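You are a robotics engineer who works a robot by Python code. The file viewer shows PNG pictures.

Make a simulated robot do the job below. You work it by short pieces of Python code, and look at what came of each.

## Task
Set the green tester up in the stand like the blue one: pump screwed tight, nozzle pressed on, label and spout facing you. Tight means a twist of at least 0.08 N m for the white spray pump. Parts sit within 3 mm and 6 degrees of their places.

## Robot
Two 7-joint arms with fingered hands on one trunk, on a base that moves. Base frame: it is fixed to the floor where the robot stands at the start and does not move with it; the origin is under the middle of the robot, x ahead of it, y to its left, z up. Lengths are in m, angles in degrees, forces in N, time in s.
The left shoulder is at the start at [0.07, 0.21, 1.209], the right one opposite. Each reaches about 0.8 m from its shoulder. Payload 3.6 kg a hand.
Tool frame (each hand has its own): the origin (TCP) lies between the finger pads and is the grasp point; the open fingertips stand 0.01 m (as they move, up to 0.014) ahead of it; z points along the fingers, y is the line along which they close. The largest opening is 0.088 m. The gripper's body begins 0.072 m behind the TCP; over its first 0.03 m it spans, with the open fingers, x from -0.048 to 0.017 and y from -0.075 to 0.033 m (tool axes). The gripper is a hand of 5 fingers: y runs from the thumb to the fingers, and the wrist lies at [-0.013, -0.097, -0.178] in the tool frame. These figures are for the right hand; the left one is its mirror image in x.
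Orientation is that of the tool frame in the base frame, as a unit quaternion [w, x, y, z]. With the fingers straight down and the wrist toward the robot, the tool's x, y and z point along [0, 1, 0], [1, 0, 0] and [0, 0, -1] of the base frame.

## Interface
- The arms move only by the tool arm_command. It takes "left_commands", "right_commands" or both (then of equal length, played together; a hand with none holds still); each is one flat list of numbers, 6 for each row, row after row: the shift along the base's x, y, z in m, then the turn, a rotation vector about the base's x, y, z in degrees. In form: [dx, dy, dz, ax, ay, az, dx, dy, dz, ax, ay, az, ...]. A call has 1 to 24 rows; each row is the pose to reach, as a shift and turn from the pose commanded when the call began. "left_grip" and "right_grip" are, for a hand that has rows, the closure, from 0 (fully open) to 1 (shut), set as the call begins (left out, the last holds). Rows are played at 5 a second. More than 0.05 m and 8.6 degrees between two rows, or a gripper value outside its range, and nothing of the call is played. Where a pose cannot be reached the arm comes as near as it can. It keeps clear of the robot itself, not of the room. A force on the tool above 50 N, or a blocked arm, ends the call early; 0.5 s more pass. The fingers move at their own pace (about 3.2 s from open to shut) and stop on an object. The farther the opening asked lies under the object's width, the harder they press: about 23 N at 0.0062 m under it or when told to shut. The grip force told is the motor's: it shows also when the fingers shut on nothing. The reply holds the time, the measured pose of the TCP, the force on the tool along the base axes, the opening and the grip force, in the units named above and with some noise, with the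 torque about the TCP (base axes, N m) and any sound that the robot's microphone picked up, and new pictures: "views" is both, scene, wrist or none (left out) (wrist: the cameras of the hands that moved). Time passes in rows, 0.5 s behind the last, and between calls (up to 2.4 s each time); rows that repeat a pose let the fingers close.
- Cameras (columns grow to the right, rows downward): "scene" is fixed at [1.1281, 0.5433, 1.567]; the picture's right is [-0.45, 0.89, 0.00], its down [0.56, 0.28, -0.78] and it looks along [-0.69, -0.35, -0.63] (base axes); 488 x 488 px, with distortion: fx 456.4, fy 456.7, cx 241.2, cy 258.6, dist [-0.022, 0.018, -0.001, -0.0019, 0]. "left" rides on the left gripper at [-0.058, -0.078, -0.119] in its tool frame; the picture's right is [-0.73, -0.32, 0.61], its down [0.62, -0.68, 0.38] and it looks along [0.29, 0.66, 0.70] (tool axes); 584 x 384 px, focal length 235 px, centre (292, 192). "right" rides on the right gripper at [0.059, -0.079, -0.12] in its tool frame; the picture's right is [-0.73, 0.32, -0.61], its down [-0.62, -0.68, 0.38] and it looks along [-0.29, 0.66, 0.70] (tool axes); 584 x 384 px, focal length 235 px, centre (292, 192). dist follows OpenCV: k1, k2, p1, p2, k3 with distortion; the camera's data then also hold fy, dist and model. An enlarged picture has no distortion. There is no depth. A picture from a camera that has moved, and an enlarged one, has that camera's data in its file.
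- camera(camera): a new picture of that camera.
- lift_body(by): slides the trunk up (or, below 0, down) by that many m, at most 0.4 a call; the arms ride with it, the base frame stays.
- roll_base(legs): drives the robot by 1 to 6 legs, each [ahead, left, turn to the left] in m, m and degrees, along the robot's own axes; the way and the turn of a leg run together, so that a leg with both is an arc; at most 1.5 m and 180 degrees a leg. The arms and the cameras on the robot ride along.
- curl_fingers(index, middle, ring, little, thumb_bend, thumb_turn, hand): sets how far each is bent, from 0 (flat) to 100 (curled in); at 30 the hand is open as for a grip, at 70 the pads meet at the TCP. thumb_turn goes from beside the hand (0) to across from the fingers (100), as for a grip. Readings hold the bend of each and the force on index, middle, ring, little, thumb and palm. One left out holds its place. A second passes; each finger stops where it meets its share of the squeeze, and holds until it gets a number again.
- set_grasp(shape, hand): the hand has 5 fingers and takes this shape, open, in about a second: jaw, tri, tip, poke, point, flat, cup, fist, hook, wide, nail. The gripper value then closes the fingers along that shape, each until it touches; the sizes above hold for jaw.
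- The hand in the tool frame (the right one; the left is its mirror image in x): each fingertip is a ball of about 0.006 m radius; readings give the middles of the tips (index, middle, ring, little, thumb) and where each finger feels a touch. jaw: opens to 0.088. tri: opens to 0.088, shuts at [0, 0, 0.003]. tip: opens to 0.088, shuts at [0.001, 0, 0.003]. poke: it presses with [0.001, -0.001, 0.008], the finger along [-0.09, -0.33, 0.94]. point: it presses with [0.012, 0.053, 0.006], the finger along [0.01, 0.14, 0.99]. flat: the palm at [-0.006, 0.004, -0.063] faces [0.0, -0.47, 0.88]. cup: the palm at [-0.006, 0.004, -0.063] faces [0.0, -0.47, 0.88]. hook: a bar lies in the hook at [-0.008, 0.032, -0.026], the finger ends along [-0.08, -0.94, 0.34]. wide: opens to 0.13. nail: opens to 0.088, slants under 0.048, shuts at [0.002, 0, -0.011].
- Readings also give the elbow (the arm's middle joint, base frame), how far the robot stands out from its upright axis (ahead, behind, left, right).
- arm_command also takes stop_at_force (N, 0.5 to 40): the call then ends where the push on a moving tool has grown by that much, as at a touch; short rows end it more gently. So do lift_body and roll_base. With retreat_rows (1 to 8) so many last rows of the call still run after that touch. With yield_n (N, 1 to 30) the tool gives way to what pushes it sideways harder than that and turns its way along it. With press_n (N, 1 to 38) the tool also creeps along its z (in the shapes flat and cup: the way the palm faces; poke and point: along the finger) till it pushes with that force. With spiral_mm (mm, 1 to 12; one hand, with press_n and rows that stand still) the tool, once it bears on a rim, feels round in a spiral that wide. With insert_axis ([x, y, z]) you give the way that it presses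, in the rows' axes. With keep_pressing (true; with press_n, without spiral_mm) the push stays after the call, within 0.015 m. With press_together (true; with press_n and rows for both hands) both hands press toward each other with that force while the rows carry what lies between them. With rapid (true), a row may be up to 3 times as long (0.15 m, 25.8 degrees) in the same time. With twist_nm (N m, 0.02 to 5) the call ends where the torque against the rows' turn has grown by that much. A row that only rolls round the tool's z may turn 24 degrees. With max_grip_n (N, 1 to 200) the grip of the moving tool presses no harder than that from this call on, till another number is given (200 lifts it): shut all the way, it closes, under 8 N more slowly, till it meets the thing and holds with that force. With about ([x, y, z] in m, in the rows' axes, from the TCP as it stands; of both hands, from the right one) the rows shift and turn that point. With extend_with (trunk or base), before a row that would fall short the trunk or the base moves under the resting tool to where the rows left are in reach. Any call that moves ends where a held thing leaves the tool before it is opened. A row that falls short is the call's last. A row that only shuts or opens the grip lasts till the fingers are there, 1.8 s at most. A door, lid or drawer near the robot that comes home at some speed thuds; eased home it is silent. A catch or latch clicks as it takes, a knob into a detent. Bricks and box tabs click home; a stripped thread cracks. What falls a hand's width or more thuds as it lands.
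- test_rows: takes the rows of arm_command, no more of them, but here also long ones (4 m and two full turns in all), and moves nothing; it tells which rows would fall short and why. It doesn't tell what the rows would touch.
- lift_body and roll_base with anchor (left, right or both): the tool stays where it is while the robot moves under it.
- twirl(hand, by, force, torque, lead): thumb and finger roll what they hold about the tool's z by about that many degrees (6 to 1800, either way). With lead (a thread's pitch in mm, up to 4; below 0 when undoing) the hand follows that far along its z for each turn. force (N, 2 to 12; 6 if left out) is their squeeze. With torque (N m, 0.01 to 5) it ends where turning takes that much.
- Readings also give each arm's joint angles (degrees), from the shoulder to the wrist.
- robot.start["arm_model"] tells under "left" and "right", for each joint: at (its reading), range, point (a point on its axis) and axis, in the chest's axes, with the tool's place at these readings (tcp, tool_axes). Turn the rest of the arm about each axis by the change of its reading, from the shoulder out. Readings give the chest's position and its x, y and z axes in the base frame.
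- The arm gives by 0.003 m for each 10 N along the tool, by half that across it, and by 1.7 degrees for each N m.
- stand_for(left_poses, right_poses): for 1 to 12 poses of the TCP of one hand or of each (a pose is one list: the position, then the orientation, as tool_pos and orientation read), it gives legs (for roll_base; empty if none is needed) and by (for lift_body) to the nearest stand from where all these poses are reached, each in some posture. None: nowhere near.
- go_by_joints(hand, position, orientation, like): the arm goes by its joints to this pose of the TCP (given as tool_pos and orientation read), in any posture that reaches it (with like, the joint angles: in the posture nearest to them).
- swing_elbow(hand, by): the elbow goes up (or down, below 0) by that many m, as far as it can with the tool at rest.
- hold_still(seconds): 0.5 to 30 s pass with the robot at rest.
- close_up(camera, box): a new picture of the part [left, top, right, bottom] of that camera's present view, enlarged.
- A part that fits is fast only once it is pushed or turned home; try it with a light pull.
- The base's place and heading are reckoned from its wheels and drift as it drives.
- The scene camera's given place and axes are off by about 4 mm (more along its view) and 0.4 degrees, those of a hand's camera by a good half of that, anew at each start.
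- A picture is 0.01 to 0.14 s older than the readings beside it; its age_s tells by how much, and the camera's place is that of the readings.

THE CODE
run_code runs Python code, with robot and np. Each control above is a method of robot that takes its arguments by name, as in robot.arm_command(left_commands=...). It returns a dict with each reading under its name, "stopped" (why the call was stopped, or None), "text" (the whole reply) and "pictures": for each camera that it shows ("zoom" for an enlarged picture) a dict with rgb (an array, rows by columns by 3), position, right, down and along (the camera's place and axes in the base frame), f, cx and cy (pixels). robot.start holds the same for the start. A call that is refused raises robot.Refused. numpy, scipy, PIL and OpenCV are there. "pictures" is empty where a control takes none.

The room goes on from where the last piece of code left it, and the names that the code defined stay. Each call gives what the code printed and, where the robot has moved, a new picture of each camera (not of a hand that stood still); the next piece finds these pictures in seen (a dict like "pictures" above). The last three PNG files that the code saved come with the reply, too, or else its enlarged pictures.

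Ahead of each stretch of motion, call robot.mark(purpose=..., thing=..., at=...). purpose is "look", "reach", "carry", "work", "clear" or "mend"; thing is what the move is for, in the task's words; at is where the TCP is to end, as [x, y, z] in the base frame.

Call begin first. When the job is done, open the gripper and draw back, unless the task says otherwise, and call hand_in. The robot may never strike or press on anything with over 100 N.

Request:
begin()

```text
The code runs in /workdir/runs/start0.
t: 0.0
left_tool_pos: [0.4585, 0.2427, 1.2308]
left_orientation: [0.0, 0.707, 0.707, 0.0]
left_force: [-1.5, -0.6, -0.3]
left_wrist_torque: [-0.01, -0.02, 0.0]
left_gripper_width: 0.0875
left_gripper_force: 0.1
left_shape: jaw
left_bend: [30.0, 30.0, 30.0, 30.0, 30.0, 97.0]
left_finger forces: [0.0, 0.1, 0.0, 0.0, 0.0, 0.0]
left_fingertips: [[-0.0054, 0.0487, 0.0024], [0.0087, 0.0503, 0.0029], [0.0226, 0.0501, 0.0001], [0.0361, 0.0479, -0.0161], [-0.0001, -0.0502, 0.0015]]
left_joint angles: [-10.2, 129.2, 33.3, 118.6, 104.6, -60.6, 51.0]
left_elbow: [0.1322, 0.4373, 1.4073]
right_tool_pos: [0.5526, -0.1691, 1.182]
right_orientation: [0.0, 0.707, 0.707, -0.001]
right_force: [2.5, 0.3, -0.1]
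right_wrist_torque: [0.02, -0.01, -0.02]
right_gripper_width: 0.0878
right_gripper_force: 0.1
right_shape: jaw
right_bend: [30.0, 30.0, 30.0, 30.0, 30.0, 97.0]
right_finger forces: [0.0, 0.1, 0.0, 0.0, 0.1, 0.0]
right_fingertips: [[0.0047, 0.0481, 0.0018], [-0.0086, 0.0508, 0.0024], [-0.0235, 0.05, -0.0013], [-0.0358, 0.0476, -0.0169], [0.0, -0.051, 0.0013]]
right_joint angles: [112.9, 46.7, -91.7, 104.6, 77.4, -80.9, 59.1]
right_elbow: [0.2849, -0.4111, 1.2967]
trunk travel left (down, up): [-0.745, 0.195]
robot x, y, heading: [0.002, -0.0003, -0.1]
stands out: [0.616, 0.267, 0.517, 0.478]
chest position: [0.0035, -0.0004, 1.209]
chest axes: [[1.0, 0.0, -0.0024], [0.0, 1.0, -0.0002], [0.0024, 0.0002, 1.0]]
at 0 s; pictures: scene, right, left
```

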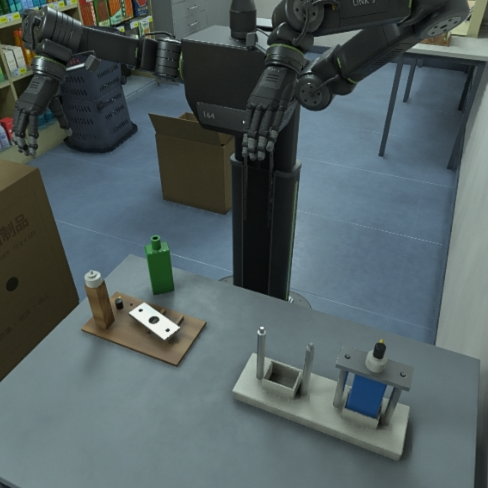

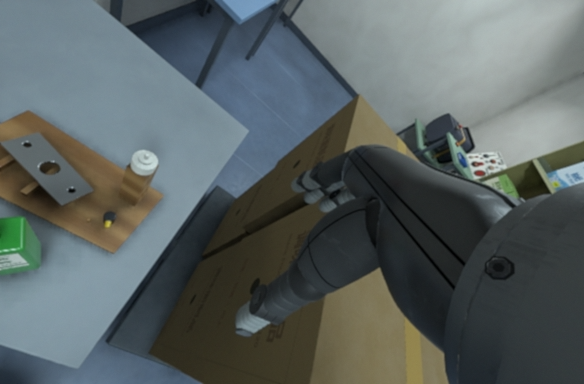

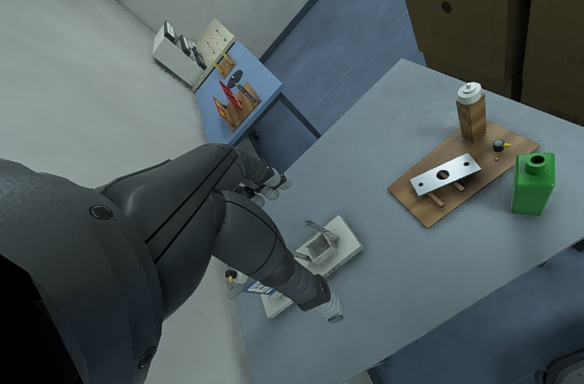

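```python
from PIL import Image
import json
print(robot.start.keys())
print(json.dumps(robot.start['arm_model'],default=str)[:3000])
P={}
def zoom(cam,box,name):
    r=robot.close_up(camera=cam,box=box)
    p=r['pictures']['zoom']; P[name]=p
    Image.fromarray(np.asarray(p['rgb']).astype(np.uint8)).save(name+'.png')
    print(name,{k:(v if k!='rgb' else v.shape) for k,v in p.items()})
    return p
zoom('scene',[220,290,420,490],'s_stand')
zoom('scene',[70,225,220,375],'s_parts')
zoom('scene',[325,330,425,430],'s_blue')
```

```text
dict_keys(['stopped', 'text', 't', 'left_tool_pos', 'left_orientation', 'left_force', 'left_wrist_torque', 'left_gripper_width', 'left_gripper_force', 'left_shape', 'left_bend', 'left_finger forces', 'left_fingertips', 'left_joint angles', 'left_elbow', 'right_tool_pos', 'right_orientation', 'right_force', 'right_wrist_torque', 'right_gripper_width', 'right_gripper_force', 'right_shape', 'right_bend', 'right_finger forces', 'right_fingertips', 'right_joint angles', 'right_elbow', 'trunk travel left (down, up)', 'robot x, y, heading', 'stands out', 'chest position', 'chest axes', 'pictures', 'arm_model'])
{"left": {"at": [-10.23, 129.25, 33.3, 118.62, 104.62, -60.57, 50.96], "range": [[-66.0, 170.0], [-23.0, 147.0], [-147.0, 147.0], [2.0, 144.0], [-164.0, 164.0], [-81.0, 81.0], [-172.0, 172.0]], "point": [[0.0671, 0.1421, 0.0003], [0.0671, 0.21, 0.0004], [0.0773, 0.2813, 0.0577], [0.1272, 0.4374, 0.1994], [0.211, 0.3894, 0.2136], [0.3565, 0.2555, 0.2017], [0.3898, 0.2556, 0.1579]], "axis": [[0.0, -1.0, -0.0002], [0.9845, 0.0, -0.1753], [-0.1109, -0.7743, -0.6231], [0.4271, 0.529, -0.7333], [-0.7346, 0.6759, 0.0597], [-0.618, -0.6301, -0.4701], [-0.6049, -0.0009, 0.7963]], "slides": [false, false, false, false, false, false, false], "tcp": [0.4541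, 0.2431, 0.0243], "tool_axes": [[-0.0008, 1.0, 0.0004], [1.0, 0.0008, 0.0039], [0.0039, 0.0004, -1.0]]}, "right": {"at": [112.86, 46.67, -91.71, 104.55, 77.4, -80.92, 59.08], "range": [[-66.0, 170.0], [-23.0, 147.0], [-147.0, 147.0], [2.0, 144.0], [-164.0, 164.0], [-81.0, 81.0], [-172.0, 172.0]], "point": [[0.0671, -0.1426, 0.0003], [0.0671, -0.2106, 0.0003], [0.1252, -0.2775, 0.0249], [0.2807, -0.4138, 0.0899], [0.3501, -0.3503, 0.1163], [0.4492, -0.1827, 0.1522], [0.4824, -0.1827, 0.1084]], "axis": [[0.0, -1.0, -0.0002], [0.3908, 0.0002, -0.9205], [0.6316, -0.7275, 0.268], [-0.3706, 0.0202, 0.9286], [0.5004, 0.8466, 0.1813], [0.6827, -0.5146, 0.5187], [0.6047, -0.0005, -0.7964]], "slides": [false, false, false, false, false, false, false], "tcp": [0.5467, -0.1702, -0.0253], "tool_axes": [[0.001, 1.0, 0.0001], [1.0, -0.001, 0.0036], [0.0036, 0.0001, -1.0]]}}
Traceback (most recent call last):
  File "code1", line 13, in <module>
    zoom('scene',[220,290,420,490],'s_stand')
    ~~~~^^^^^^^^^^^^^^^^^^^^^^^^^^^^^^^^^^^^^
  File "code1", line 8, in zoom
    r=robot.close_up(camera=cam,box=box)
Refused: 490 is not a number from 0 to 488
at 0 s; pictures: none, as the robot has not moved
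```

```python
zoom('scene',[220,285,420,485],'s_stand')
zoom('scene',[70,225,220,375],'s_parts')
zoom('scene',[325,330,425,430],'s_blue')
```

```text
s_stand {'position': array([1.1281, 0.5433, 1.567 ]), 'right': array([-0.4519,  0.8921,  0.    ]), 'down': array([ 0.561 ,  0.2841, -0.7775]), 'along': array([-0.6936, -0.3513, -0.6288]), 'f': 1102.3, 'cx': 51.4, 'cy': -63.8, 'age_s': 0.058, 'rgb': (488, 488, 3)}
s_parts {'position': array([1.1281, 0.5433, 1.567 ]), 'right': array([-0.4519,  0.8921,  0.    ]), 'down': array([ 0.561 ,  0.2841, -0.7775]), 'along': array([-0.6936, -0.3513, -0.6288]), 'f': 1481.6, 'cx': 556.8, 'cy': 108.7, 'age_s': 0.058, 'rgb': (488, 488, 3)}
s_blue {'position': array([1.1281, 0.5433, 1.567 ]), 'right': array([-0.4519,  0.8921,  0.    ]), 'down': array([ 0.561 ,  0.2841, -0.7775]), 'along': array([-0.6936, -0.3513, -0.6288]), 'f': 2197.1, 'cx': -404.7, 'cy': -344.1, 'age_s': 0.058, 'rgb': (488, 488, 3)}
at 0 s; pictures: s_stand.png, s_parts.png, s_blue.png
```

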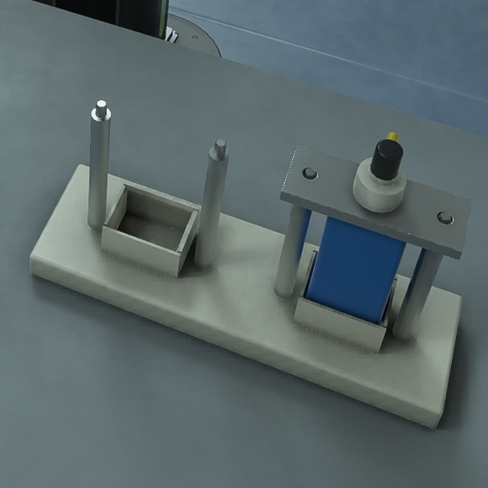

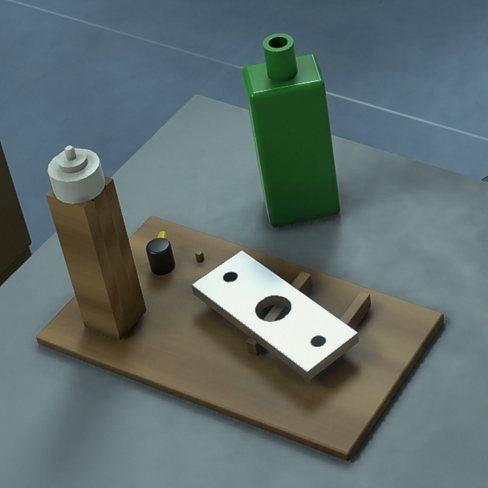

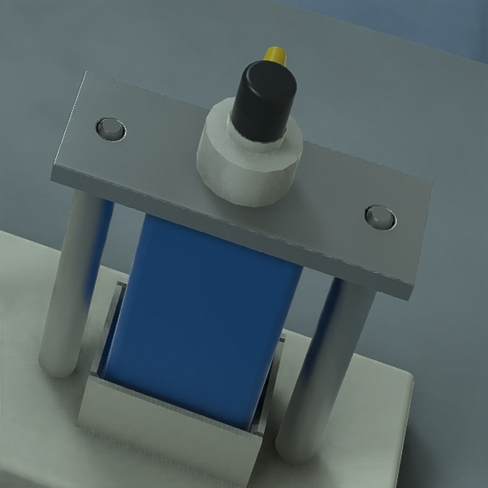

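```python
zoom('left',[380,70,580,240],'l_parts')
zoom('left',[210,200,380,330],'l_stand')
zoom('right',[0,100,190,290],'r_parts')
```

```text
l_parts {'position': array([0.3826, 0.1866, 1.3504]), 'right': array([-0.3226, -0.7264, -0.6068]), 'down': array([-0.6817,  0.6232, -0.3835]), 'along': array([ 0.6567,  0.2898, -0.6963]), 'f': 529.9, 'cx': -75.6, 'cy': 275.6, 'age_s': 0.038, 'rgb': (384, 584, 3)}
l_stand {'position': array([0.3826, 0.1866, 1.3504]), 'right': array([-0.3226, -0.7264, -0.6068]), 'down': array([-0.6817,  0.6232, -0.3835]), 'along': array([ 0.6567,  0.2898, -0.6963]), 'f': 692.9, 'cx': 283.1, 'cy': -23.6, 'age_s': 0.038, 'rgb': (384, 584, 3)}
r_parts {'position': array([ 0.473 , -0.1096,  1.3009]), 'right': array([ 0.3217, -0.7257,  0.6082]), 'down': array([-0.6826, -0.6229, -0.3821]), 'along': array([ 0.6562, -0.2923, -0.6957]), 'f': 474.1, 'cx': 590.1, 'cy': 185.9, 'age_s': 0.033, 'rgb': (384, 584, 3)}
at 0 s; pictures: l_parts.png, l_stand.png, r_parts.png
```

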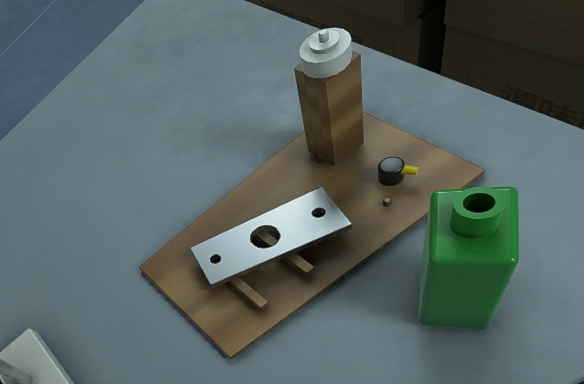

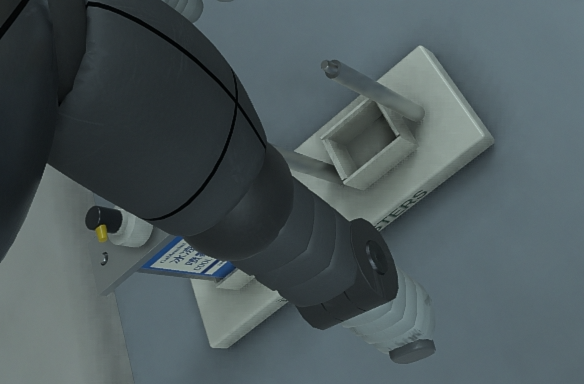

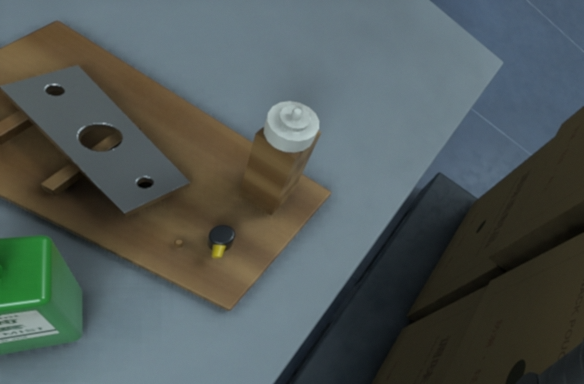

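```python
def ray(p,u,v):
    if isinstance(p,str): p=P[p]
    d=np.array(p['along'])+np.array(p['right'])*(u-p['cx'])/p['f']+np.array(p['down'])*(v-p['cy'])/p['f']
    return np.array(p['position'],float),d/np.linalg.norm(d)
def tri(*obs):
    A=np.zeros((3,3));b=np.zeros(3);rs=[]
    for n,u,v in obs:
        o,d=ray(n,u,v);M=np.eye(3)-np.outer(d,d);A+=M;b+=M@o;rs.append((o,M))
    x=np.linalg.solve(A,b)
    return np.round(x,4),[round(float(np.linalg.norm(M@(x-o)))*1000,1) for o,M in rs]
def onz(n,u,v,z):
    o,d=ray(n,u,v);return np.round(o+d*(z-o[2])/d[2],4)
def proj(p,X):
    if isinstance(p,str): p=P[p]
    d=np.array(X)-p['position'];z=d@p['along']
    return np.array([p['cx']+p['f']*(d@p['right'])/z,p['cy']+p['f']*(d@p['down'])/z]).T
print('bottle top',tri(('s_parts',278.5,42),('l_parts',479,203)))
print('pump top',tri(('s_parts',70,149),('l_parts',324,33),('r_parts',297,111)))
print('nozzle top',tri(('s_parts',159,246),('l_parts',391,165),('r_parts',222,235)))
print('plate hole1',tri(('s_parts',230,276),('l_parts',318,212),('r_parts',145,182)))
print('plate hole2',tri(('s_parts',318,341),('l_parts',215.5,258.5),('r_parts',55,90)))
print('plate holeC',tri(('s_parts',273,308),('l_parts',265,236),('r_parts',100,137)))
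print('board c',tri(('s_parts',151,216),('l_parts',484,172),('r_parts',231,308)))
print('board c',tri(('s_parts',349,455),('l_parts',140,268),('r_parts',57,21)))
print('board c',tri(('s_parts',444,314),('l_parts',230,356)))
print('peg',tri(('s_parts',199,254),('l_parts',387,200),('r_parts',179,242)))
print('post1',tri(('s_stand',101.5,103),('l_stand',325,65)))
print('stand corner',tri(('s_stand',30,257),('l_stand',419,46)))
print('stand corner',tri(('s_stand',81,165),('l_stand',494,139)))
print('blue nozzle',tri(('s_stand',389,149),('l_stand',93,218)))
zoom('scene',[130,225,190,300],'s_bottle')
zoom('left',[495,140,575,220],'l_bottle')
zoom('right',[0,200,80,290],'r_bottle')
```

```text
bottle top (array([0.5031, 0.0227, 0.981 ]), [3.2, 3.2])
pump top (array([ 0.6543, -0.025 ,  0.9814]), [4.0, 6.7, 4.5])
nozzle top (array([ 0.6012, -0.0279,  0.853 ]), [3.4, 8.0, 5.9])
plate hole1 (array([0.6034, 0.0343, 0.8549]), [3.2, 7.3, 5.4])
plate hole2 (array([0.6239, 0.1184, 0.8541]), [2.6, 6.1, 4.7])
plate holeC (array([0.6135, 0.0763, 0.8544]), [2.8, 6.6, 5.1])
board c (array([ 0.5641, -0.0682,  0.8321]), [4.3, 8.9, 5.7])
board c (array([0.6762, 0.1737, 0.8311]), [2.4, 5.4, 4.1])
board c (array([0.5532, 0.1693, 0.8392]), [1.4, 1.4])
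peg (array([ 0.5845, -0.009 ,  0.8394]), [3.2, 7.8, 5.8])
post1 (array([0.6386, 0.3365, 0.9872]), [1.4, 1.4])
stand corner (array([0.6906, 0.3067, 0.8516]), [2.9, 2.9])
stand corner (array([0.5899, 0.2983, 0.8454]), [0.1, 0.1])
blue nozzle (array([0.6282, 0.5277, 1.0294]), [0.5, 0.5])
s_bottle {'position': array([1.1281, 0.5433, 1.567 ]), 'right': array([-0.4519,  0.8921,  0.    ]), 'down': array([ 0.561 ,  0.2841, -0.7775]), 'along': array([-0.6936, -0.3513, -0.6288]), 'f': 2970.0, 'cx': 772.3, 'cy': 218.1, 'age_s': 0.058, 'rgb': (488, 488, 3)}
l_bottle {'position': array([0.3826, 0.1866, 1.3504]), 'right': array([-0.3226, -0.7264, -0.6068]), 'down': array([-0.6817,  0.6232, -0.3835]), 'along': array([ 0.6567,  0.2898, -0.6963]), 'f': 1126.0, 'cx': -817.6, 'cy': 249.6, 'age_s': 0.038, 'rgb': (384, 584, 3)}
r_bottle {'position': array([ 0.473 , -0.1096,  1.3009]), 'right': array([ 0.3217, -0.7257,  0.6082]), 'down': array([-0.6826, -0.6229, -0.3821]), 'along': array([ 0.6562, -0.2923, -0.6957]), 'f': 1000.9, 'cx': 1245.9, 'cy': -34.1, 'age_s': 0.033, 'rgb': (384, 584, 3)}
at 0 s; pictures: s_bottle.png, l_bottle.png, r_bottle.png
```

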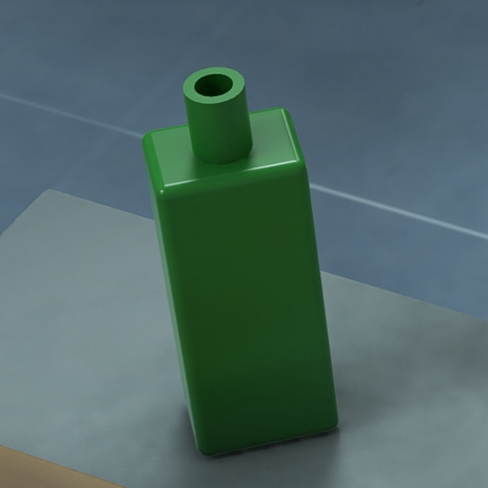

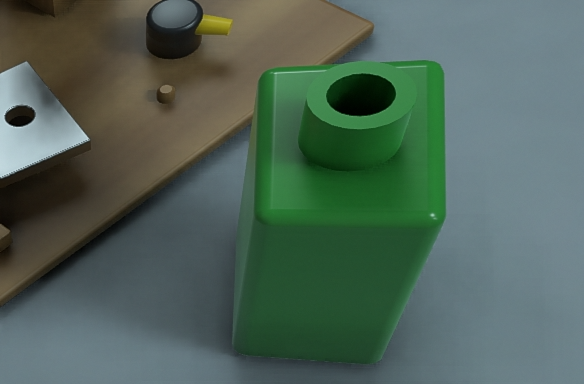

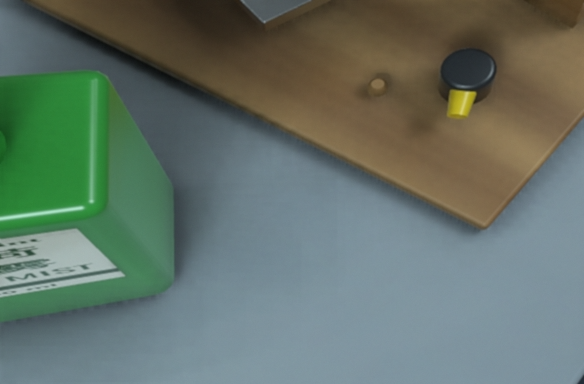

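```python
def zoom(cam,box,name,show=True):
    r=robot.close_up(camera=cam,box=[float(b) for b in box])
    p=r['pictures']['zoom']; P[name]=p; p['cam']=cam
    if show: Image.fromarray(np.asarray(p['rgb']).astype(np.uint8)).save(name+'.png')
    return p
for n in P: P[n]['cam']={'s':'scene','l':'left','r':'right'}[n[0]]
zoom('scene',[243,322,324,403],'s_pocket')
zoom('left',[280,210,371,270],'l_pocket')
zoom('left',[215,255,306,315],'l_blue')
```

```text
at 0 s; pictures: s_pocket.png, l_pocket.png, l_blue.png
```

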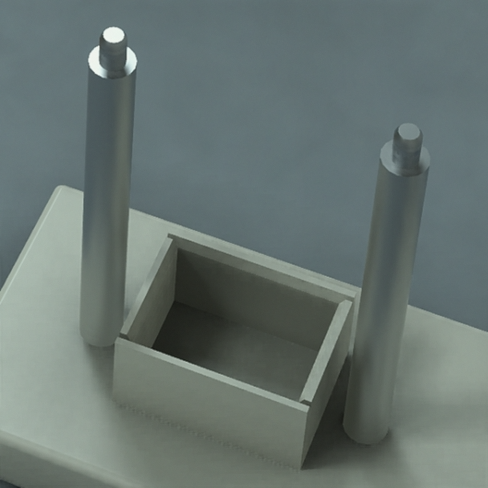

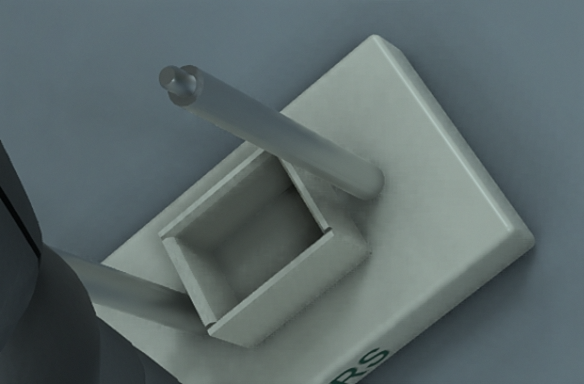

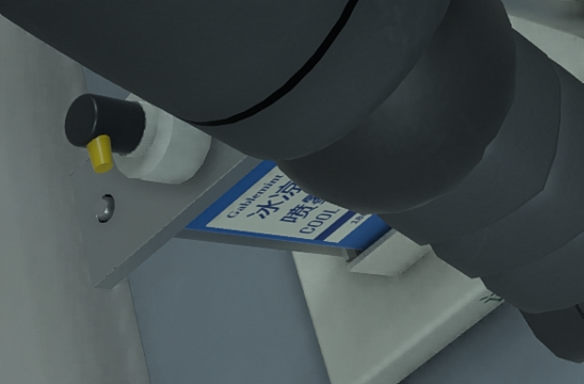

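```python
zoom('scene',[70,262,140,332],'s_pump')
zoom('left',[430,75,545,165],'l_pump')
zoom('right',[70,140,200,235],'r_pump')
```

```text
at 0 s; pictures: s_pump.png, l_pump.png, r_pump.png
```

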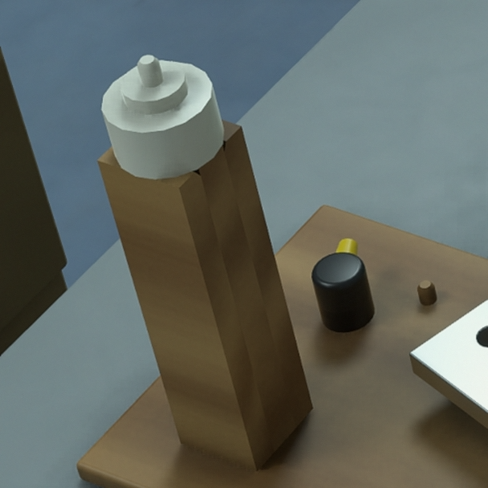

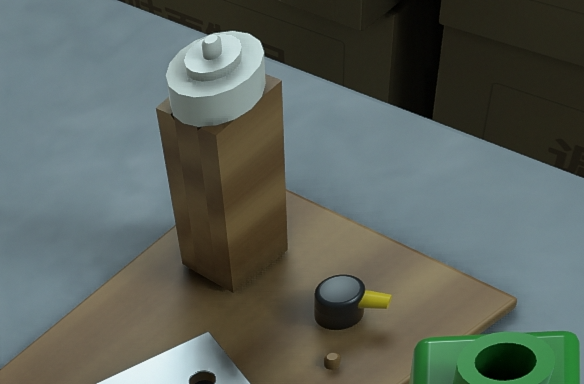

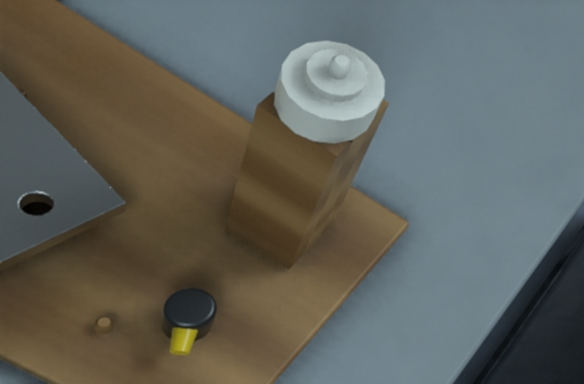

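```python
zoom('scene',[120,288,190,358],'s_plate')
zoom('left',[400,148,494,210],'l_plate')
zoom('right',[0,128,120,210],'r_plate')
```

```text
at 0 s; pictures: s_plate.png, l_plate.png, r_plate.png
```

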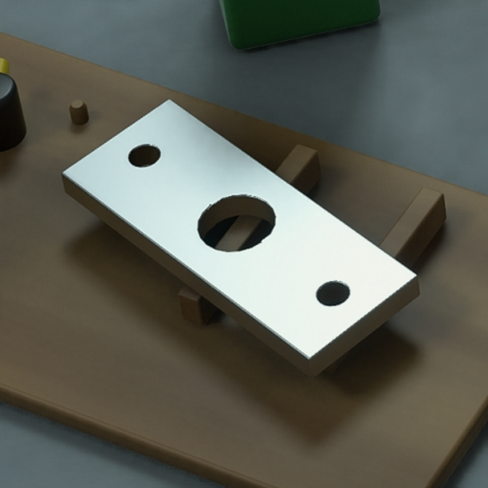

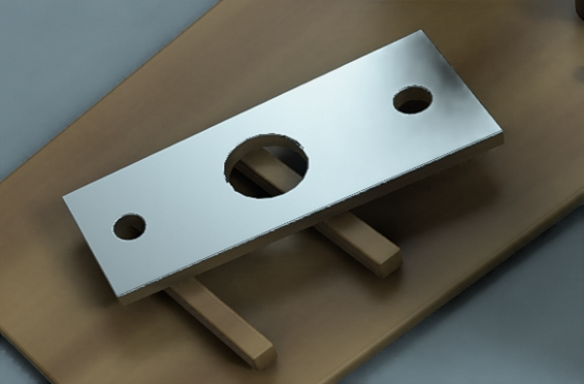

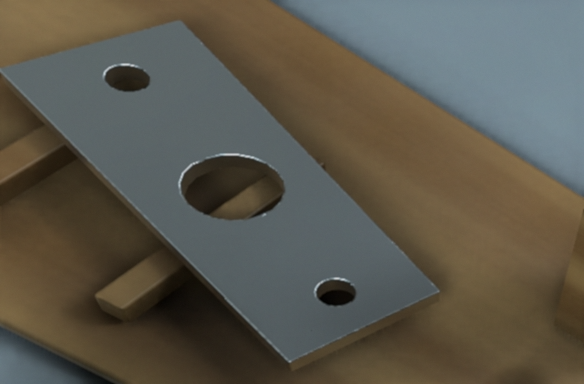

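```python
zoom('scene',[225,100,305,180],'s_lh')
zoom('scene',[0,90,85,175],'s_rh')
zoom('scene',[0,0,488,488],'s_all')
from scipy.spatial.transform import Rotation as Rot
def Rq(q): return Rot.from_quat([q[1],q[2],q[3],q[0]]).as_matrix()
def qR(R):
    q=Rot.from_matrix(R).as_quat(); return [float(q[3]),float(q[0]),float(q[1]),float(q[2])]
S=robot.start
for h,n in(('left','s_lh'),('right','s_rh')):
    T=np.array(S[h+'_fingertips'])@Rq(S[h+'_orientation']).T+np.array(S[h+'_tool_pos'])
    print(h,np.round(T,4),np.round(proj(n,T),1))
print(S['left_orientation'],S['left_tool_pos'],{k:v for k,v in S['pictures']['left'].items() if k!='rgb'})
```

```text
left [[0.5072 0.2373 1.2284]
 [0.5088 0.2514 1.2279]
 [0.5086 0.2653 1.2307]
 [0.5064 0.2788 1.2469]
 [0.4083 0.2426 1.2293]] [[126.4 330. ]
 [170.7 344.8]
 [218.2 345.6]
 [270.2 295.9]
 [291.7 195.9]]
right [[ 0.6007 -0.1644  1.1801]
 [ 0.6034 -0.1777  1.1795]
 [ 0.6026 -0.1926  1.1833]
 [ 0.6002 -0.2049  1.1989]
 [ 0.5016 -0.1691  1.1808]] [[185.7 369. ]
 [150.4 365.7]
 [116.3 345.2]
 [ 80.7 291. ]
 [390.1 252.4]]
[0.0, 0.707, 0.707, 0.0] [0.4585, 0.2427, 1.2308] {'position': array([0.3826, 0.1866, 1.3504]), 'right': array([-0.3226, -0.7264, -0.6068]), 'down': array([-0.6817,  0.6232, -0.3835]), 'along': array([ 0.6567,  0.2898, -0.6963]), 'f': 234.6, 'cx': 292.0, 'cy': 192.0, 'age_s': 0.038}
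at 0 s; pictures: s_lh.png, s_rh.png, s_all.png
```

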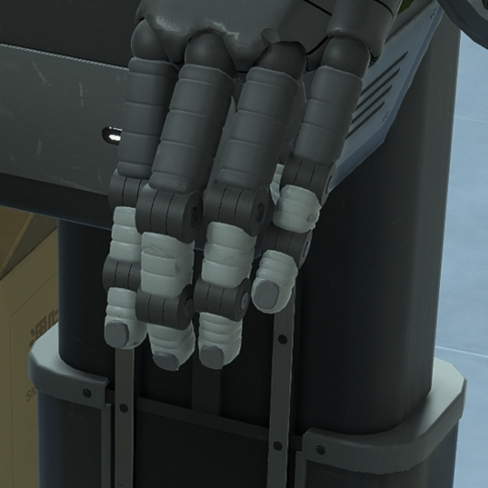

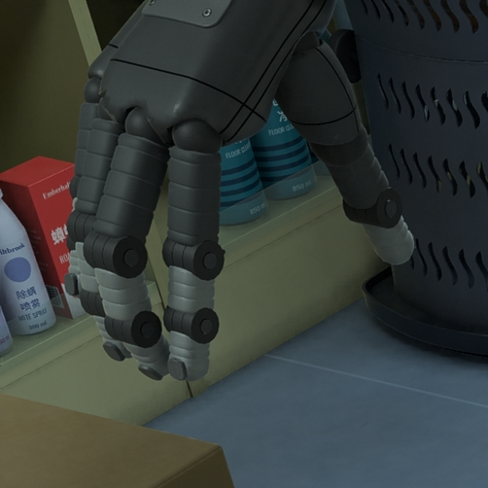

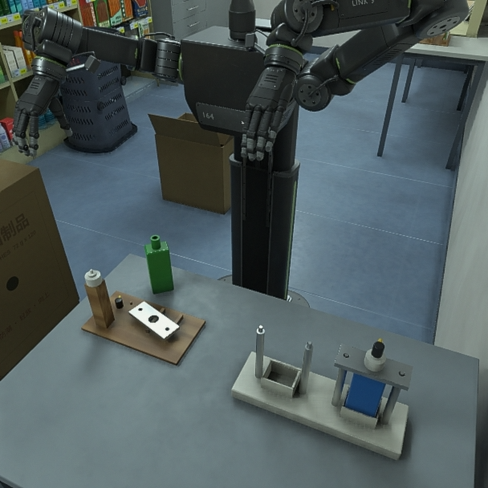

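```python
from scipy.optimize import least_squares
OBS={
'bot_top':[('s_bottle',213.5,85.5),('l_bottle',361,94.5)],
'pump_top':[('s_pump',148,60),('l_pump',212,38.5),('r_pump',341,61.5)],
'noz_top':[('s_pump',338.5,268.5),('l_pump',340,289.5),('r_pump',190,306)],
'peg':[('s_pump',426,285.5),('l_pump',332.5,357.5),('r_pump',104,324)],
'ph1':[('s_plate',144,155.5),('l_plate',412.5,99),('r_plate',335,292)],
'ph2':[('s_plate',333,293.5),('l_plate',129.5,226),('r_plate',127,77)],
'phc':[('s_plate',236.5,223),('l_plate',266,165.5),('r_plate',232,186)],
'pc1':[('s_plate',169.5,99.5),('l_plate',503,130),('r_plate',290,363)],
'pc2':[('s_plate',62,173),('l_plate',421.5,29.5),('r_plate',439,292)],
'pc3':[('s_plate',309,360),('l_plate',63,197),('r_plate',181,20)],
'pc4':[('s_plate',417,275),('l_plate',118,297)],
'post1':[('s_pocket',113.5,34.5),('l_pocket',169,76)],
'pk_nr':[('s_pocket',169,233.5),('l_pocket',331,232)],
'pk_nl':[('s_pocket',356,292),('l_pocket',210,335)],
'pk_fl':[('s_pocket',307,409),('l_pocket',159,235)],
'blue_top':[('s_blue',270,83),('l_blue',81,120)],
}
KNOWN=[]  # (pic,u,v,X,sigma_m)
Tl=np.array(S['left_fingertips'])@Rq(S['left_orientation']).T+np.array(S['left_tool_pos'])
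Tr=np.array(S['right_fingertips'])@Rq(S['right_orientation']).T+np.array(S['right_tool_pos'])
for X,uv in zip(Tl[:4],[(125,329),(172,346),(218,346),(271,293)]): KNOWN.append(('s_lh',*uv,X,0.0015))
for X,uv in zip(Tr[[0,1,4]],[(188,361),(153,360),(396,245)]): KNOWN.append(('s_rh',*uv,X,0.003))
CAMS=['scene','left','right']
def campose(p,e):
    R=np.array([p['right'],p['down'],p['along']]).T
    U,_,Vt=np.linalg.svd(R);R=U@Vt
    return np.array(p['position'])+R@e[:3], R@Rot.from_rotvec(e[3:6]).as_matrix()
def projE(p,X,e):
    o,R=campose(p,e);d=(np.array(X)-o)@R
    return np.stack([p['cx']+p['f']*d[...,0]/d[...,2],p['cy']+p['f']*d[...,1]/d[...,2]],-1),d[...,2]
def BA(extra=None,verbose=True,ps=1.0):
    names=list(OBS)
    x0=np.concatenate([np.zeros(18)]+[tri(*OBS[n])[0] for n in names])
    def res(x,det=False):
        E={c:x[6*i:6*i+6] for i,c in enumerate(CAMS)};Xs={n:x[18+3*i:21+3*i] for i,n in enumerate(names)}
        r=[];D={}
        r+=list(E['scene']/np.array([.003,.003,.005,.005,.005,.005])/ps)
        for c in CAMS[1:]: r+=list(E[c]/np.array([.002,.002,.003,.004,.004,.004])/ps)
        for n in names:
            for pn,u,v in OBS[n]:
                p=P[pn];uv,z=projE(p,Xs[n],E[p['cam']]);e=(uv-[u,v])*z/p['f'];r+=list(e/0.0004);D[n,pn]=np.round(e*1000,1)
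        for pn,u,v,X,s in KNOWN:
            p=P[pn];uv,z=projE(p,X,E[p['cam']]);e=(uv-[u,v])*z/p['f'];r+=list(e/s);D['k',pn,u]=np.round(e*1000,1)
        if extra: r+=extra(Xs)
        return (E,Xs,D) if det else np.array(r)
    s=least_squares(res,x0,x_scale=0.001)
    E,Xs,D=res(s.x,True)
    if verbose:
        print('cost',s.cost)
        for c in CAMS: print(c,np.round(E[c][:3]*1000,1),np.round(np.degrees(E[c][3:]),2))
        for n in names: print(n,np.round(Xs[n],4),[list(map(float,D[n,o[0]])) for o in OBS[n]])
        print([list(map(float,v)) for k,v in D.items() if k[0]=='k'])
    return E,Xs
def ex(X):
    r=[]
    for n in ['ph1','ph2','pc1','pc2','pc3','pc4']: r.append((X[n][2]-X['phc'][2])/0.0003)
    for n in ['pk_nl','pk_fl']: r.append((X[n][2]-X['pk_nr'][2])/0.0003)
    return r
E,Xs=BA(ex)
```

```text
cost 14.293723741598512
scene [ 0.6 -1.9 -0.8] [-0.21 -0.02 -0.18]
left [ 0.5 -0.1 -9.1] [0.13 0.36 0.06]
right [-0.3 -2.2  1.5] [ 0.04 -0.08  0.02]
bot_top [0.4986 0.0145 0.9738] [[0.1, 0.1], [0.0, -0.1]]
pump_top [ 0.6533 -0.0281  0.9821] [[0.2, 0.0], [0.2, 0.1], [0.2, -0.2]]
noz_top [ 0.6003 -0.0305  0.8524] [[-0.0, -0.0], [-0.2, -0.1], [-0.0, 0.2]]
peg [ 0.583  -0.0117  0.8377] [[-0.1, 0.2], [0.3, -0.1], [-0.2, -0.2]]
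ph1 [0.6023 0.0318 0.8523] [[0.1, 0.1], [0.0, 0.2], [0.2, 0.1]]
ph2 [0.6232 0.1166 0.8523] [[-0.1, 0.0], [-0.1, 0.2], [0.0, 0.2]]
phc [0.6127 0.0742 0.8522] [[0.0, 0.1], [-0.2, 0.2], [0.2, 0.3]]
pc1 [0.5782 0.0234 0.8521] [[-0.2, 0.0], [0.2, -0.0], [-0.2, -0.3]]
pc2 [0.6199 0.0133 0.8521] [[0.1, 0.0], [0.2, -0.2], [-0.1, -0.2]]
pc3 [0.6474 0.1246 0.852 ] [[-0.1, -0.3], [-0.3, -0.3], [-0.2, 0.1]]
pc4 [0.6052 0.135  0.8521] [[0.1, -0.1], [-0.0, -0.1]]
post1 [0.6376 0.3352 0.9836] [[-0.1, 0.0], [-0.1, 0.1]]
pk_nr [0.6158 0.3482 0.8769] [[0.1, -0.2], [-0.1, -0.1]]
pk_nl [0.6105 0.4086 0.8769] [[-0.2, 0.1], [-0.1, 0.2]]
pk_fl [0.6566 0.4111 0.8769] [[0.1, 0.1], [0.1, -0.0]]
blue_top [0.6275 0.5291 1.0276] [[0.1, -0.0], [0.1, -0.1]]
[[0.6, -0.5], [-0.1, -1.0], [0.3, -0.7], [0.0, 0.2], [-0.2, 0.3], [-0.3, -0.5], [-1.5, 0.1]]
at 0 s; pictures: none, as the robot has not moved
```

```python
from PIL import ImageDraw
def overlay(name,pts=[],polys=[],e=None,out=None,scale=1,circ=[]):
    p=P[name];im=Image.fromarray(np.asarray(p['rgb']).astype(np.uint8))
    if scale!=1: im=im.resize((int(im.width*scale),int(im.height*scale)),Image.LANCZOS)
    d=ImageDraw.Draw(im)
    if e is None: e=E[p['cam']]
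    for X in pts:
        (u,v),z=projE(p,X,e);u*=scale;v*=scale;d.line([u-4,v,u+4,v],fill='red');d.line([u,v-4,u,v+4],fill='red')
    for X,r,col in circ:
        (u,v),z=projE(p,X,e);u*=scale;v*=scale;rr=r*p['f']/z*scale;d.ellipse([u-rr,v-rr,u+rr,v+rr],outline=col)
    for Q in polys:
        uv,z=projE(p,np.array(Q),e);d.line([tuple(a*scale) for a in uv],fill='red')
    im.save((out or name+'_ov')+'.png');return im
zoom('left',[180,150,440,335],'l_f',False)
zoom('right',[170,160,430,345],'r_f',False)
overlay('l_f',pts=Tl,circ=[(X,0.006,'yellow') for X in Tl],out='a')
overlay('l_f',pts=Tl,circ=[(X,0.006,'yellow') for X in Tl],out='b',e=np.zeros(6))
overlay('r_f',pts=Tr,circ=[(X,0.006,'yellow') for X in Tr],out='c')
```

```text
at 0 s; pictures: a.png, b.png, c.png
```

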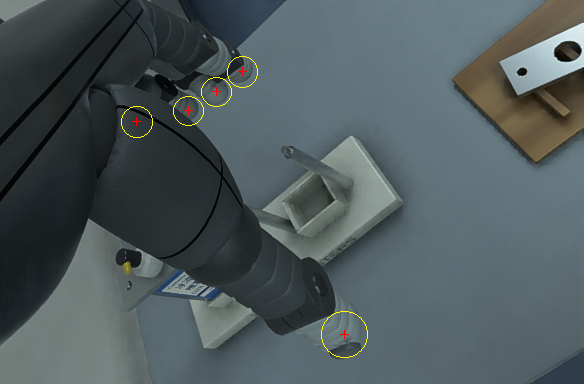

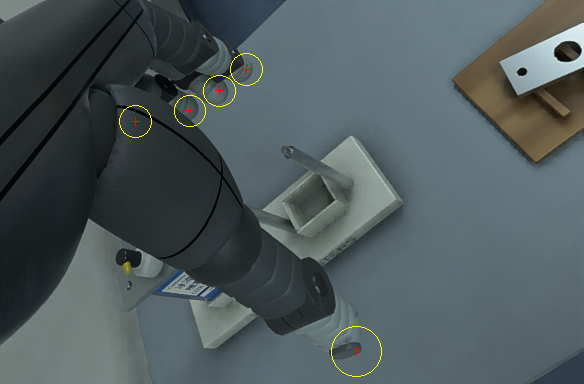

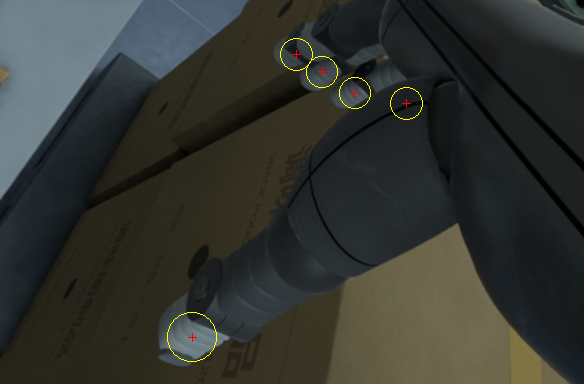

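```python
KNOWN+= [('l_f',339,335,Tl[4],0.0012),('l_f',242,70,Tl[0],0.0015),('l_f',217,90,Tl[1],0.0015),('r_f',186,338,Tr[4],0.0012),('r_f',290,52,Tr[0],0.0015),('r_f',316,72,Tr[1],0.0015)]
E,Xs=BA(ex,ps=1.6)
def rayE(n,u,v):
    p=P[n];o,R=campose(p,E[p['cam']]+p.get('de',0));d=R@np.array([(u-p['cx'])/p['f'],(v-p['cy'])/p['f'],1]);return o,d/np.linalg.norm(d)
def Z(n,u,v,z):
    o,d=rayE(n,u,v);return np.round(o+d*(z-o[2])/d[2],4)
def T3(*obs):
    A=np.zeros((3,3));b=np.zeros(3);rs=[]
    for n,u,v in obs:
        o,d=rayE(n,u,v);M=np.eye(3)-np.outer(d,d);A+=M;b+=M@o;rs.append((o,M))
    x=np.linalg.solve(A,b)
    return np.round(x,4),[round(float(np.linalg.norm(M@(x-o)))*1000,1) for o,M in rs]
def V(n,u,v,xy):
    o,d=rayE(n,u,v);t=((np.array(xy[:2])-o[:2])@d[:2])/(d[:2]@d[:2]);return np.round(o+t*d,4)
print('rail1 near end top',T3(('s_plate',301,144),('l_plate',401,249)),T3(('s_plate',319,151),('l_plate',381,265)))
print('rail2 near end top',T3(('s_plate',425,188),('l_plate',274,344)),T3(('s_plate',444,195),('l_plate',254,360)))
print('plate bottom corner',V('s_plate',311,377,Xs['pc3']),V('s_plate',65,190,Xs['pc2']))
print('pocket bottom',V('s_pocket',302,467,Xs['pk_fl']))
zp=Xs['pk_fl'][2]
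print('pocket corners',[Z('s_pocket',*uv,zp) for uv in [(169,233.5),(356,292),(307,409),(116,340)]])
print('pocket inner',[Z('s_pocket',*uv,zp) for uv in [(178,248),(340,301),(300,399),(128,337)]])
print('post2',Z('s_pocket',409,130.5,Xs['post1'][2]),'shoulder',V('s_pocket',112,61,Xs['post1']))
print('board corner',T3(('s_pump',324,205),('l_pump',517,298),('r_bottle',485,226)))
print('bottle bottom',T3(('s_bottle',340,428),('l_bottle',233,355)))
```

```text
cost 10.712763166302436
scene [ 1.5 -3.4 -2. ] [-0.32 -0.12 -0.14]
left [  0.9   0.2 -10. ] [ 0.17  0.38 -0.01]
right [ 1.3 -2.2  1.8] [-0.04 -0.09 -0.1 ]
bot_top [0.4984 0.0131 0.9728] [[0.1, 0.0], [0.0, -0.1]]
pump_top [ 0.6537 -0.0294  0.9817] [[0.1, 0.0], [0.1, 0.0], [0.1, -0.1]]
noz_top [ 0.6006 -0.0321  0.8513] [[-0.1, -0.1], [-0.2, -0.0], [-0.0, 0.3]]
peg [ 0.5832 -0.0133  0.8364] [[-0.1, 0.2], [0.2, -0.1], [-0.1, -0.2]]
ph1 [0.6026 0.0304 0.8511] [[0.1, 0.1], [0.0, 0.2], [0.2, 0.1]]
ph2 [0.6235 0.1155 0.8511] [[-0.1, 0.0], [-0.1, 0.2], [0.0, 0.1]]
phc [0.6129 0.073  0.851 ] [[0.1, 0.1], [-0.2, 0.2], [0.2, 0.3]]
pc1 [0.5784 0.022  0.8509] [[-0.2, -0.0], [0.2, -0.0], [-0.1, -0.3]]
pc2 [0.6202 0.0119 0.8509] [[0.1, 0.0], [0.2, -0.1], [-0.1, -0.2]]
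pc3 [0.6478 0.1235 0.8508] [[-0.1, -0.3], [-0.2, -0.3], [-0.2, 0.1]]
pc4 [0.6054 0.1339 0.8509] [[0.1, -0.1], [-0.0, -0.1]]
post1 [0.6376 0.3349 0.983 ] [[-0.1, 0.0], [-0.1, 0.1]]
pk_nr [0.6159 0.3478 0.8757] [[0.1, -0.2], [-0.1, -0.2]]
pk_nl [0.6105 0.4083 0.8758] [[-0.1, 0.1], [-0.0, 0.1]]
pk_fl [0.6567 0.4109 0.8758] [[0.1, 0.1], [0.1, -0.0]]
blue_top [0.6273 0.5292 1.0269] [[0.1, -0.0], [0.0, -0.0]]
[[0.7, -0.3], [-0.0, -0.8], [0.3, -0.6], [0.1, 0.4], [0.7, 0.7], [0.7, -0.1], [-0.6, 0.3], [0.7, -0.8], [-0.2, 0.6], [-0.4, 0.6], [-0.3, -0.3], [0.9, 0.6], [0.8, -0.3]]
rail1 near end top (array([0.5689, 0.0646, 0.842 ]), [0.6, 0.6]) (array([0.5685, 0.0715, 0.8416]), [0.3, 0.3])
rail2 near end top (array([0.5666, 0.11  , 0.8412]), [0.5, 0.5]) (array([0.5662, 0.1173, 0.841 ]), [0.2, 0.2])
plate bottom corner [0.6479 0.1234 0.8429] [0.6204 0.0117 0.8435]
pocket bottom [0.6565 0.4114 0.8463]
pocket corners [array([0.6162, 0.3478, 0.8758]), array([0.6104, 0.4084, 0.8758]), array([0.6566, 0.4108, 0.8758]), array([0.6602, 0.3499, 0.8758])]
pocket inner [array([0.6201, 0.3526, 0.8758]), array([0.6158, 0.4053, 0.8758]), array([0.6543, 0.4076, 0.8758]), array([0.6576, 0.3527, 0.8758])]
post2 [0.6324 0.4228 0.983 ] shoulder [0.6376 0.3349 0.9717]
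board corner (array([ 0.5629, -0.0732,  0.8299]), [0.1, 0.2, 0.1])
bottle bottom (array([0.4938, 0.0445, 0.8245]), [0.0, 0.0])
at 0 s; pictures: none, as the robot has not moved
```

```python
import cv2
from scipy.spatial import ConvexHull
def Rz(a): return Rot.from_euler('z',a,degrees=True).as_matrix()
sph=np.random.RandomState(0).randn(300,3);sph/=np.linalg.norm(sph,axis=1)[:,None]
def hull_sd(pts2,q):
    h=ConvexHull(pts2);return (q@h.equations[:,:2].T+h.equations[:,2]).max(1)
def ring(c,r,n=48,R=np.eye(3)):
    t=np.linspace(0,2*np.pi,n+1);return np.array(c)+np.stack([r*np.cos(t),r*np.sin(t),0*t],1)@R.T
def green_edge(n):
    a=np.asarray(P[n]['rgb']).astype(float);g=(a[...,1]-0.5*(a[...,0]+a[...,2]))/(a.sum(2)/3+15)
    m=(cv2.GaussianBlur(g,(0,0),0.8)>0.27).astype(np.uint8)
    cs,_=cv2.findContours(m,cv2.RETR_EXTERNAL,cv2.CHAIN_APPROX_NONE);c=max(cs,key=cv2.contourArea)[:,0,:].astype(float)+0.5
    return c[(c[:,0]>2)&(c[:,1]>2)&(c[:,0]<a.shape[1]-2)&(c[:,1]<a.shape[0]-2)][::3]
def bottle_model(x):
    cx,cy,z0,yaw,d,w,h,rn,hn=x;r=0.003
    C=np.array([[sx*(d/2-r),sy*(w/2-r),zz] for sx in(-1,1) for sy in(-1,1) for zz in(r,h-r)])
    B=(C[:,None]+r*sph[None]).reshape(-1,3)@Rz(yaw).T+[cx,cy,z0]
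    N=np.vstack([ring([cx,cy,z0+h],rn),ring([cx,cy,z0+h+hn],rn)])
    return B,N
ed={n:green_edge(n) for n in['s_bottle','l_bottle']}
def res(x):
    B,N=bottle_model(x);r=[]
    for n,q in ed.items():
        p=P[n];b,z=projE(p,B,E[p['cam']]);k,_=projE(p,N,E[p['cam']])
        r.append(np.minimum(hull_sd(b,q),hull_sd(k,q))*z.mean()/p['f']*1000)
    return np.concatenate(r)
s=least_squares(res,[0.4984,0.0131,0.823,38,0.036,0.05,0.125,0.0105,0.025],x_scale=[.001]*3+[1]+[.001]*5,loss='soft_l1',f_scale=0.3)
print(np.round(s.x,4),np.std(s.fun),np.median(abs(s.fun)));BOT=s.x
def boxpolys(c,yaw,d,w,z0,z1):
    q=np.array([[-d/2,-w/2,0],[d/2,-w/2,0],[d/2,w/2,0],[-d/2,w/2,0],[-d/2,-w/2,0]])@Rz(yaw).T+[c[0],c[1],0]
    return [q+[0,0,z0],q+[0,0,z1]]+[[a+[0,0,z0],a+[0,0,z1]] for a in q[:4]]
x=BOT
for n,o in zip(['s_bottle','l_bottle','r_bottle'],'abc'):
    overlay(n,polys=boxpolys(x[:2],x[3],x[4],x[5],x[2],x[2]+x[6])+[ring([x[0],x[1],x[2]+x[6]+x[8]],x[7])],out=o)
# blue
print('blue pins',Z('s_blue',112,125,0.983),Z('s_blue',381,213,0.983))
for z in (0.978,0.98,0.982): print(z,[Z('s_blue',*uv,z) for uv in [(111,129),(380,218),(85,71),(433,181),(414,287),(53,163)]])
print('stand',[Z('s_stand',*uv,0.8463) for uv in [(30,257),(81,164),(462,294),(441,418)]])
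```

```text
[4.98000e-01 1.30000e-02 8.22100e-01 4.45449e+01 3.61000e-02 5.06000e-02
 1.25000e-01 1.01000e-02 2.57000e-02] 0.4956478859937557 0.26759925291889297
blue pins [0.629  0.4851 0.983 ] [0.6242 0.5728 0.983 ]
0.978 [array([0.6266, 0.4848, 0.978 ]), array([0.622 , 0.5732, 0.978 ]), array([0.6063, 0.4694, 0.978 ]), array([0.5991, 0.5857, 0.978 ]), array([0.6438, 0.5882, 0.978 ]), array([0.6491, 0.4718, 0.978 ])]
0.98 [array([0.6283, 0.485 , 0.98  ]), array([0.6237, 0.5731, 0.98  ]), array([0.608 , 0.4697, 0.98  ]), array([0.6009, 0.5856, 0.98  ]), array([0.6454, 0.588 , 0.98  ]), array([0.6507, 0.472 , 0.98  ])]
0.982 [array([0.63  , 0.4852, 0.982 ]), array([0.6254, 0.573 , 0.982 ]), array([0.6098, 0.4699, 0.982 ]), array([0.6027, 0.5854, 0.982 ]), array([0.647 , 0.5879, 0.982 ]), array([0.6524, 0.4723, 0.982 ])]
stand [array([0.6908, 0.3039, 0.8463]), array([0.5923, 0.2995, 0.8463]), array([0.5731, 0.6049, 0.8463]), array([0.6765, 0.611 , 0.8463])]
at 0 s; pictures: a.png, b.png, c.png
```

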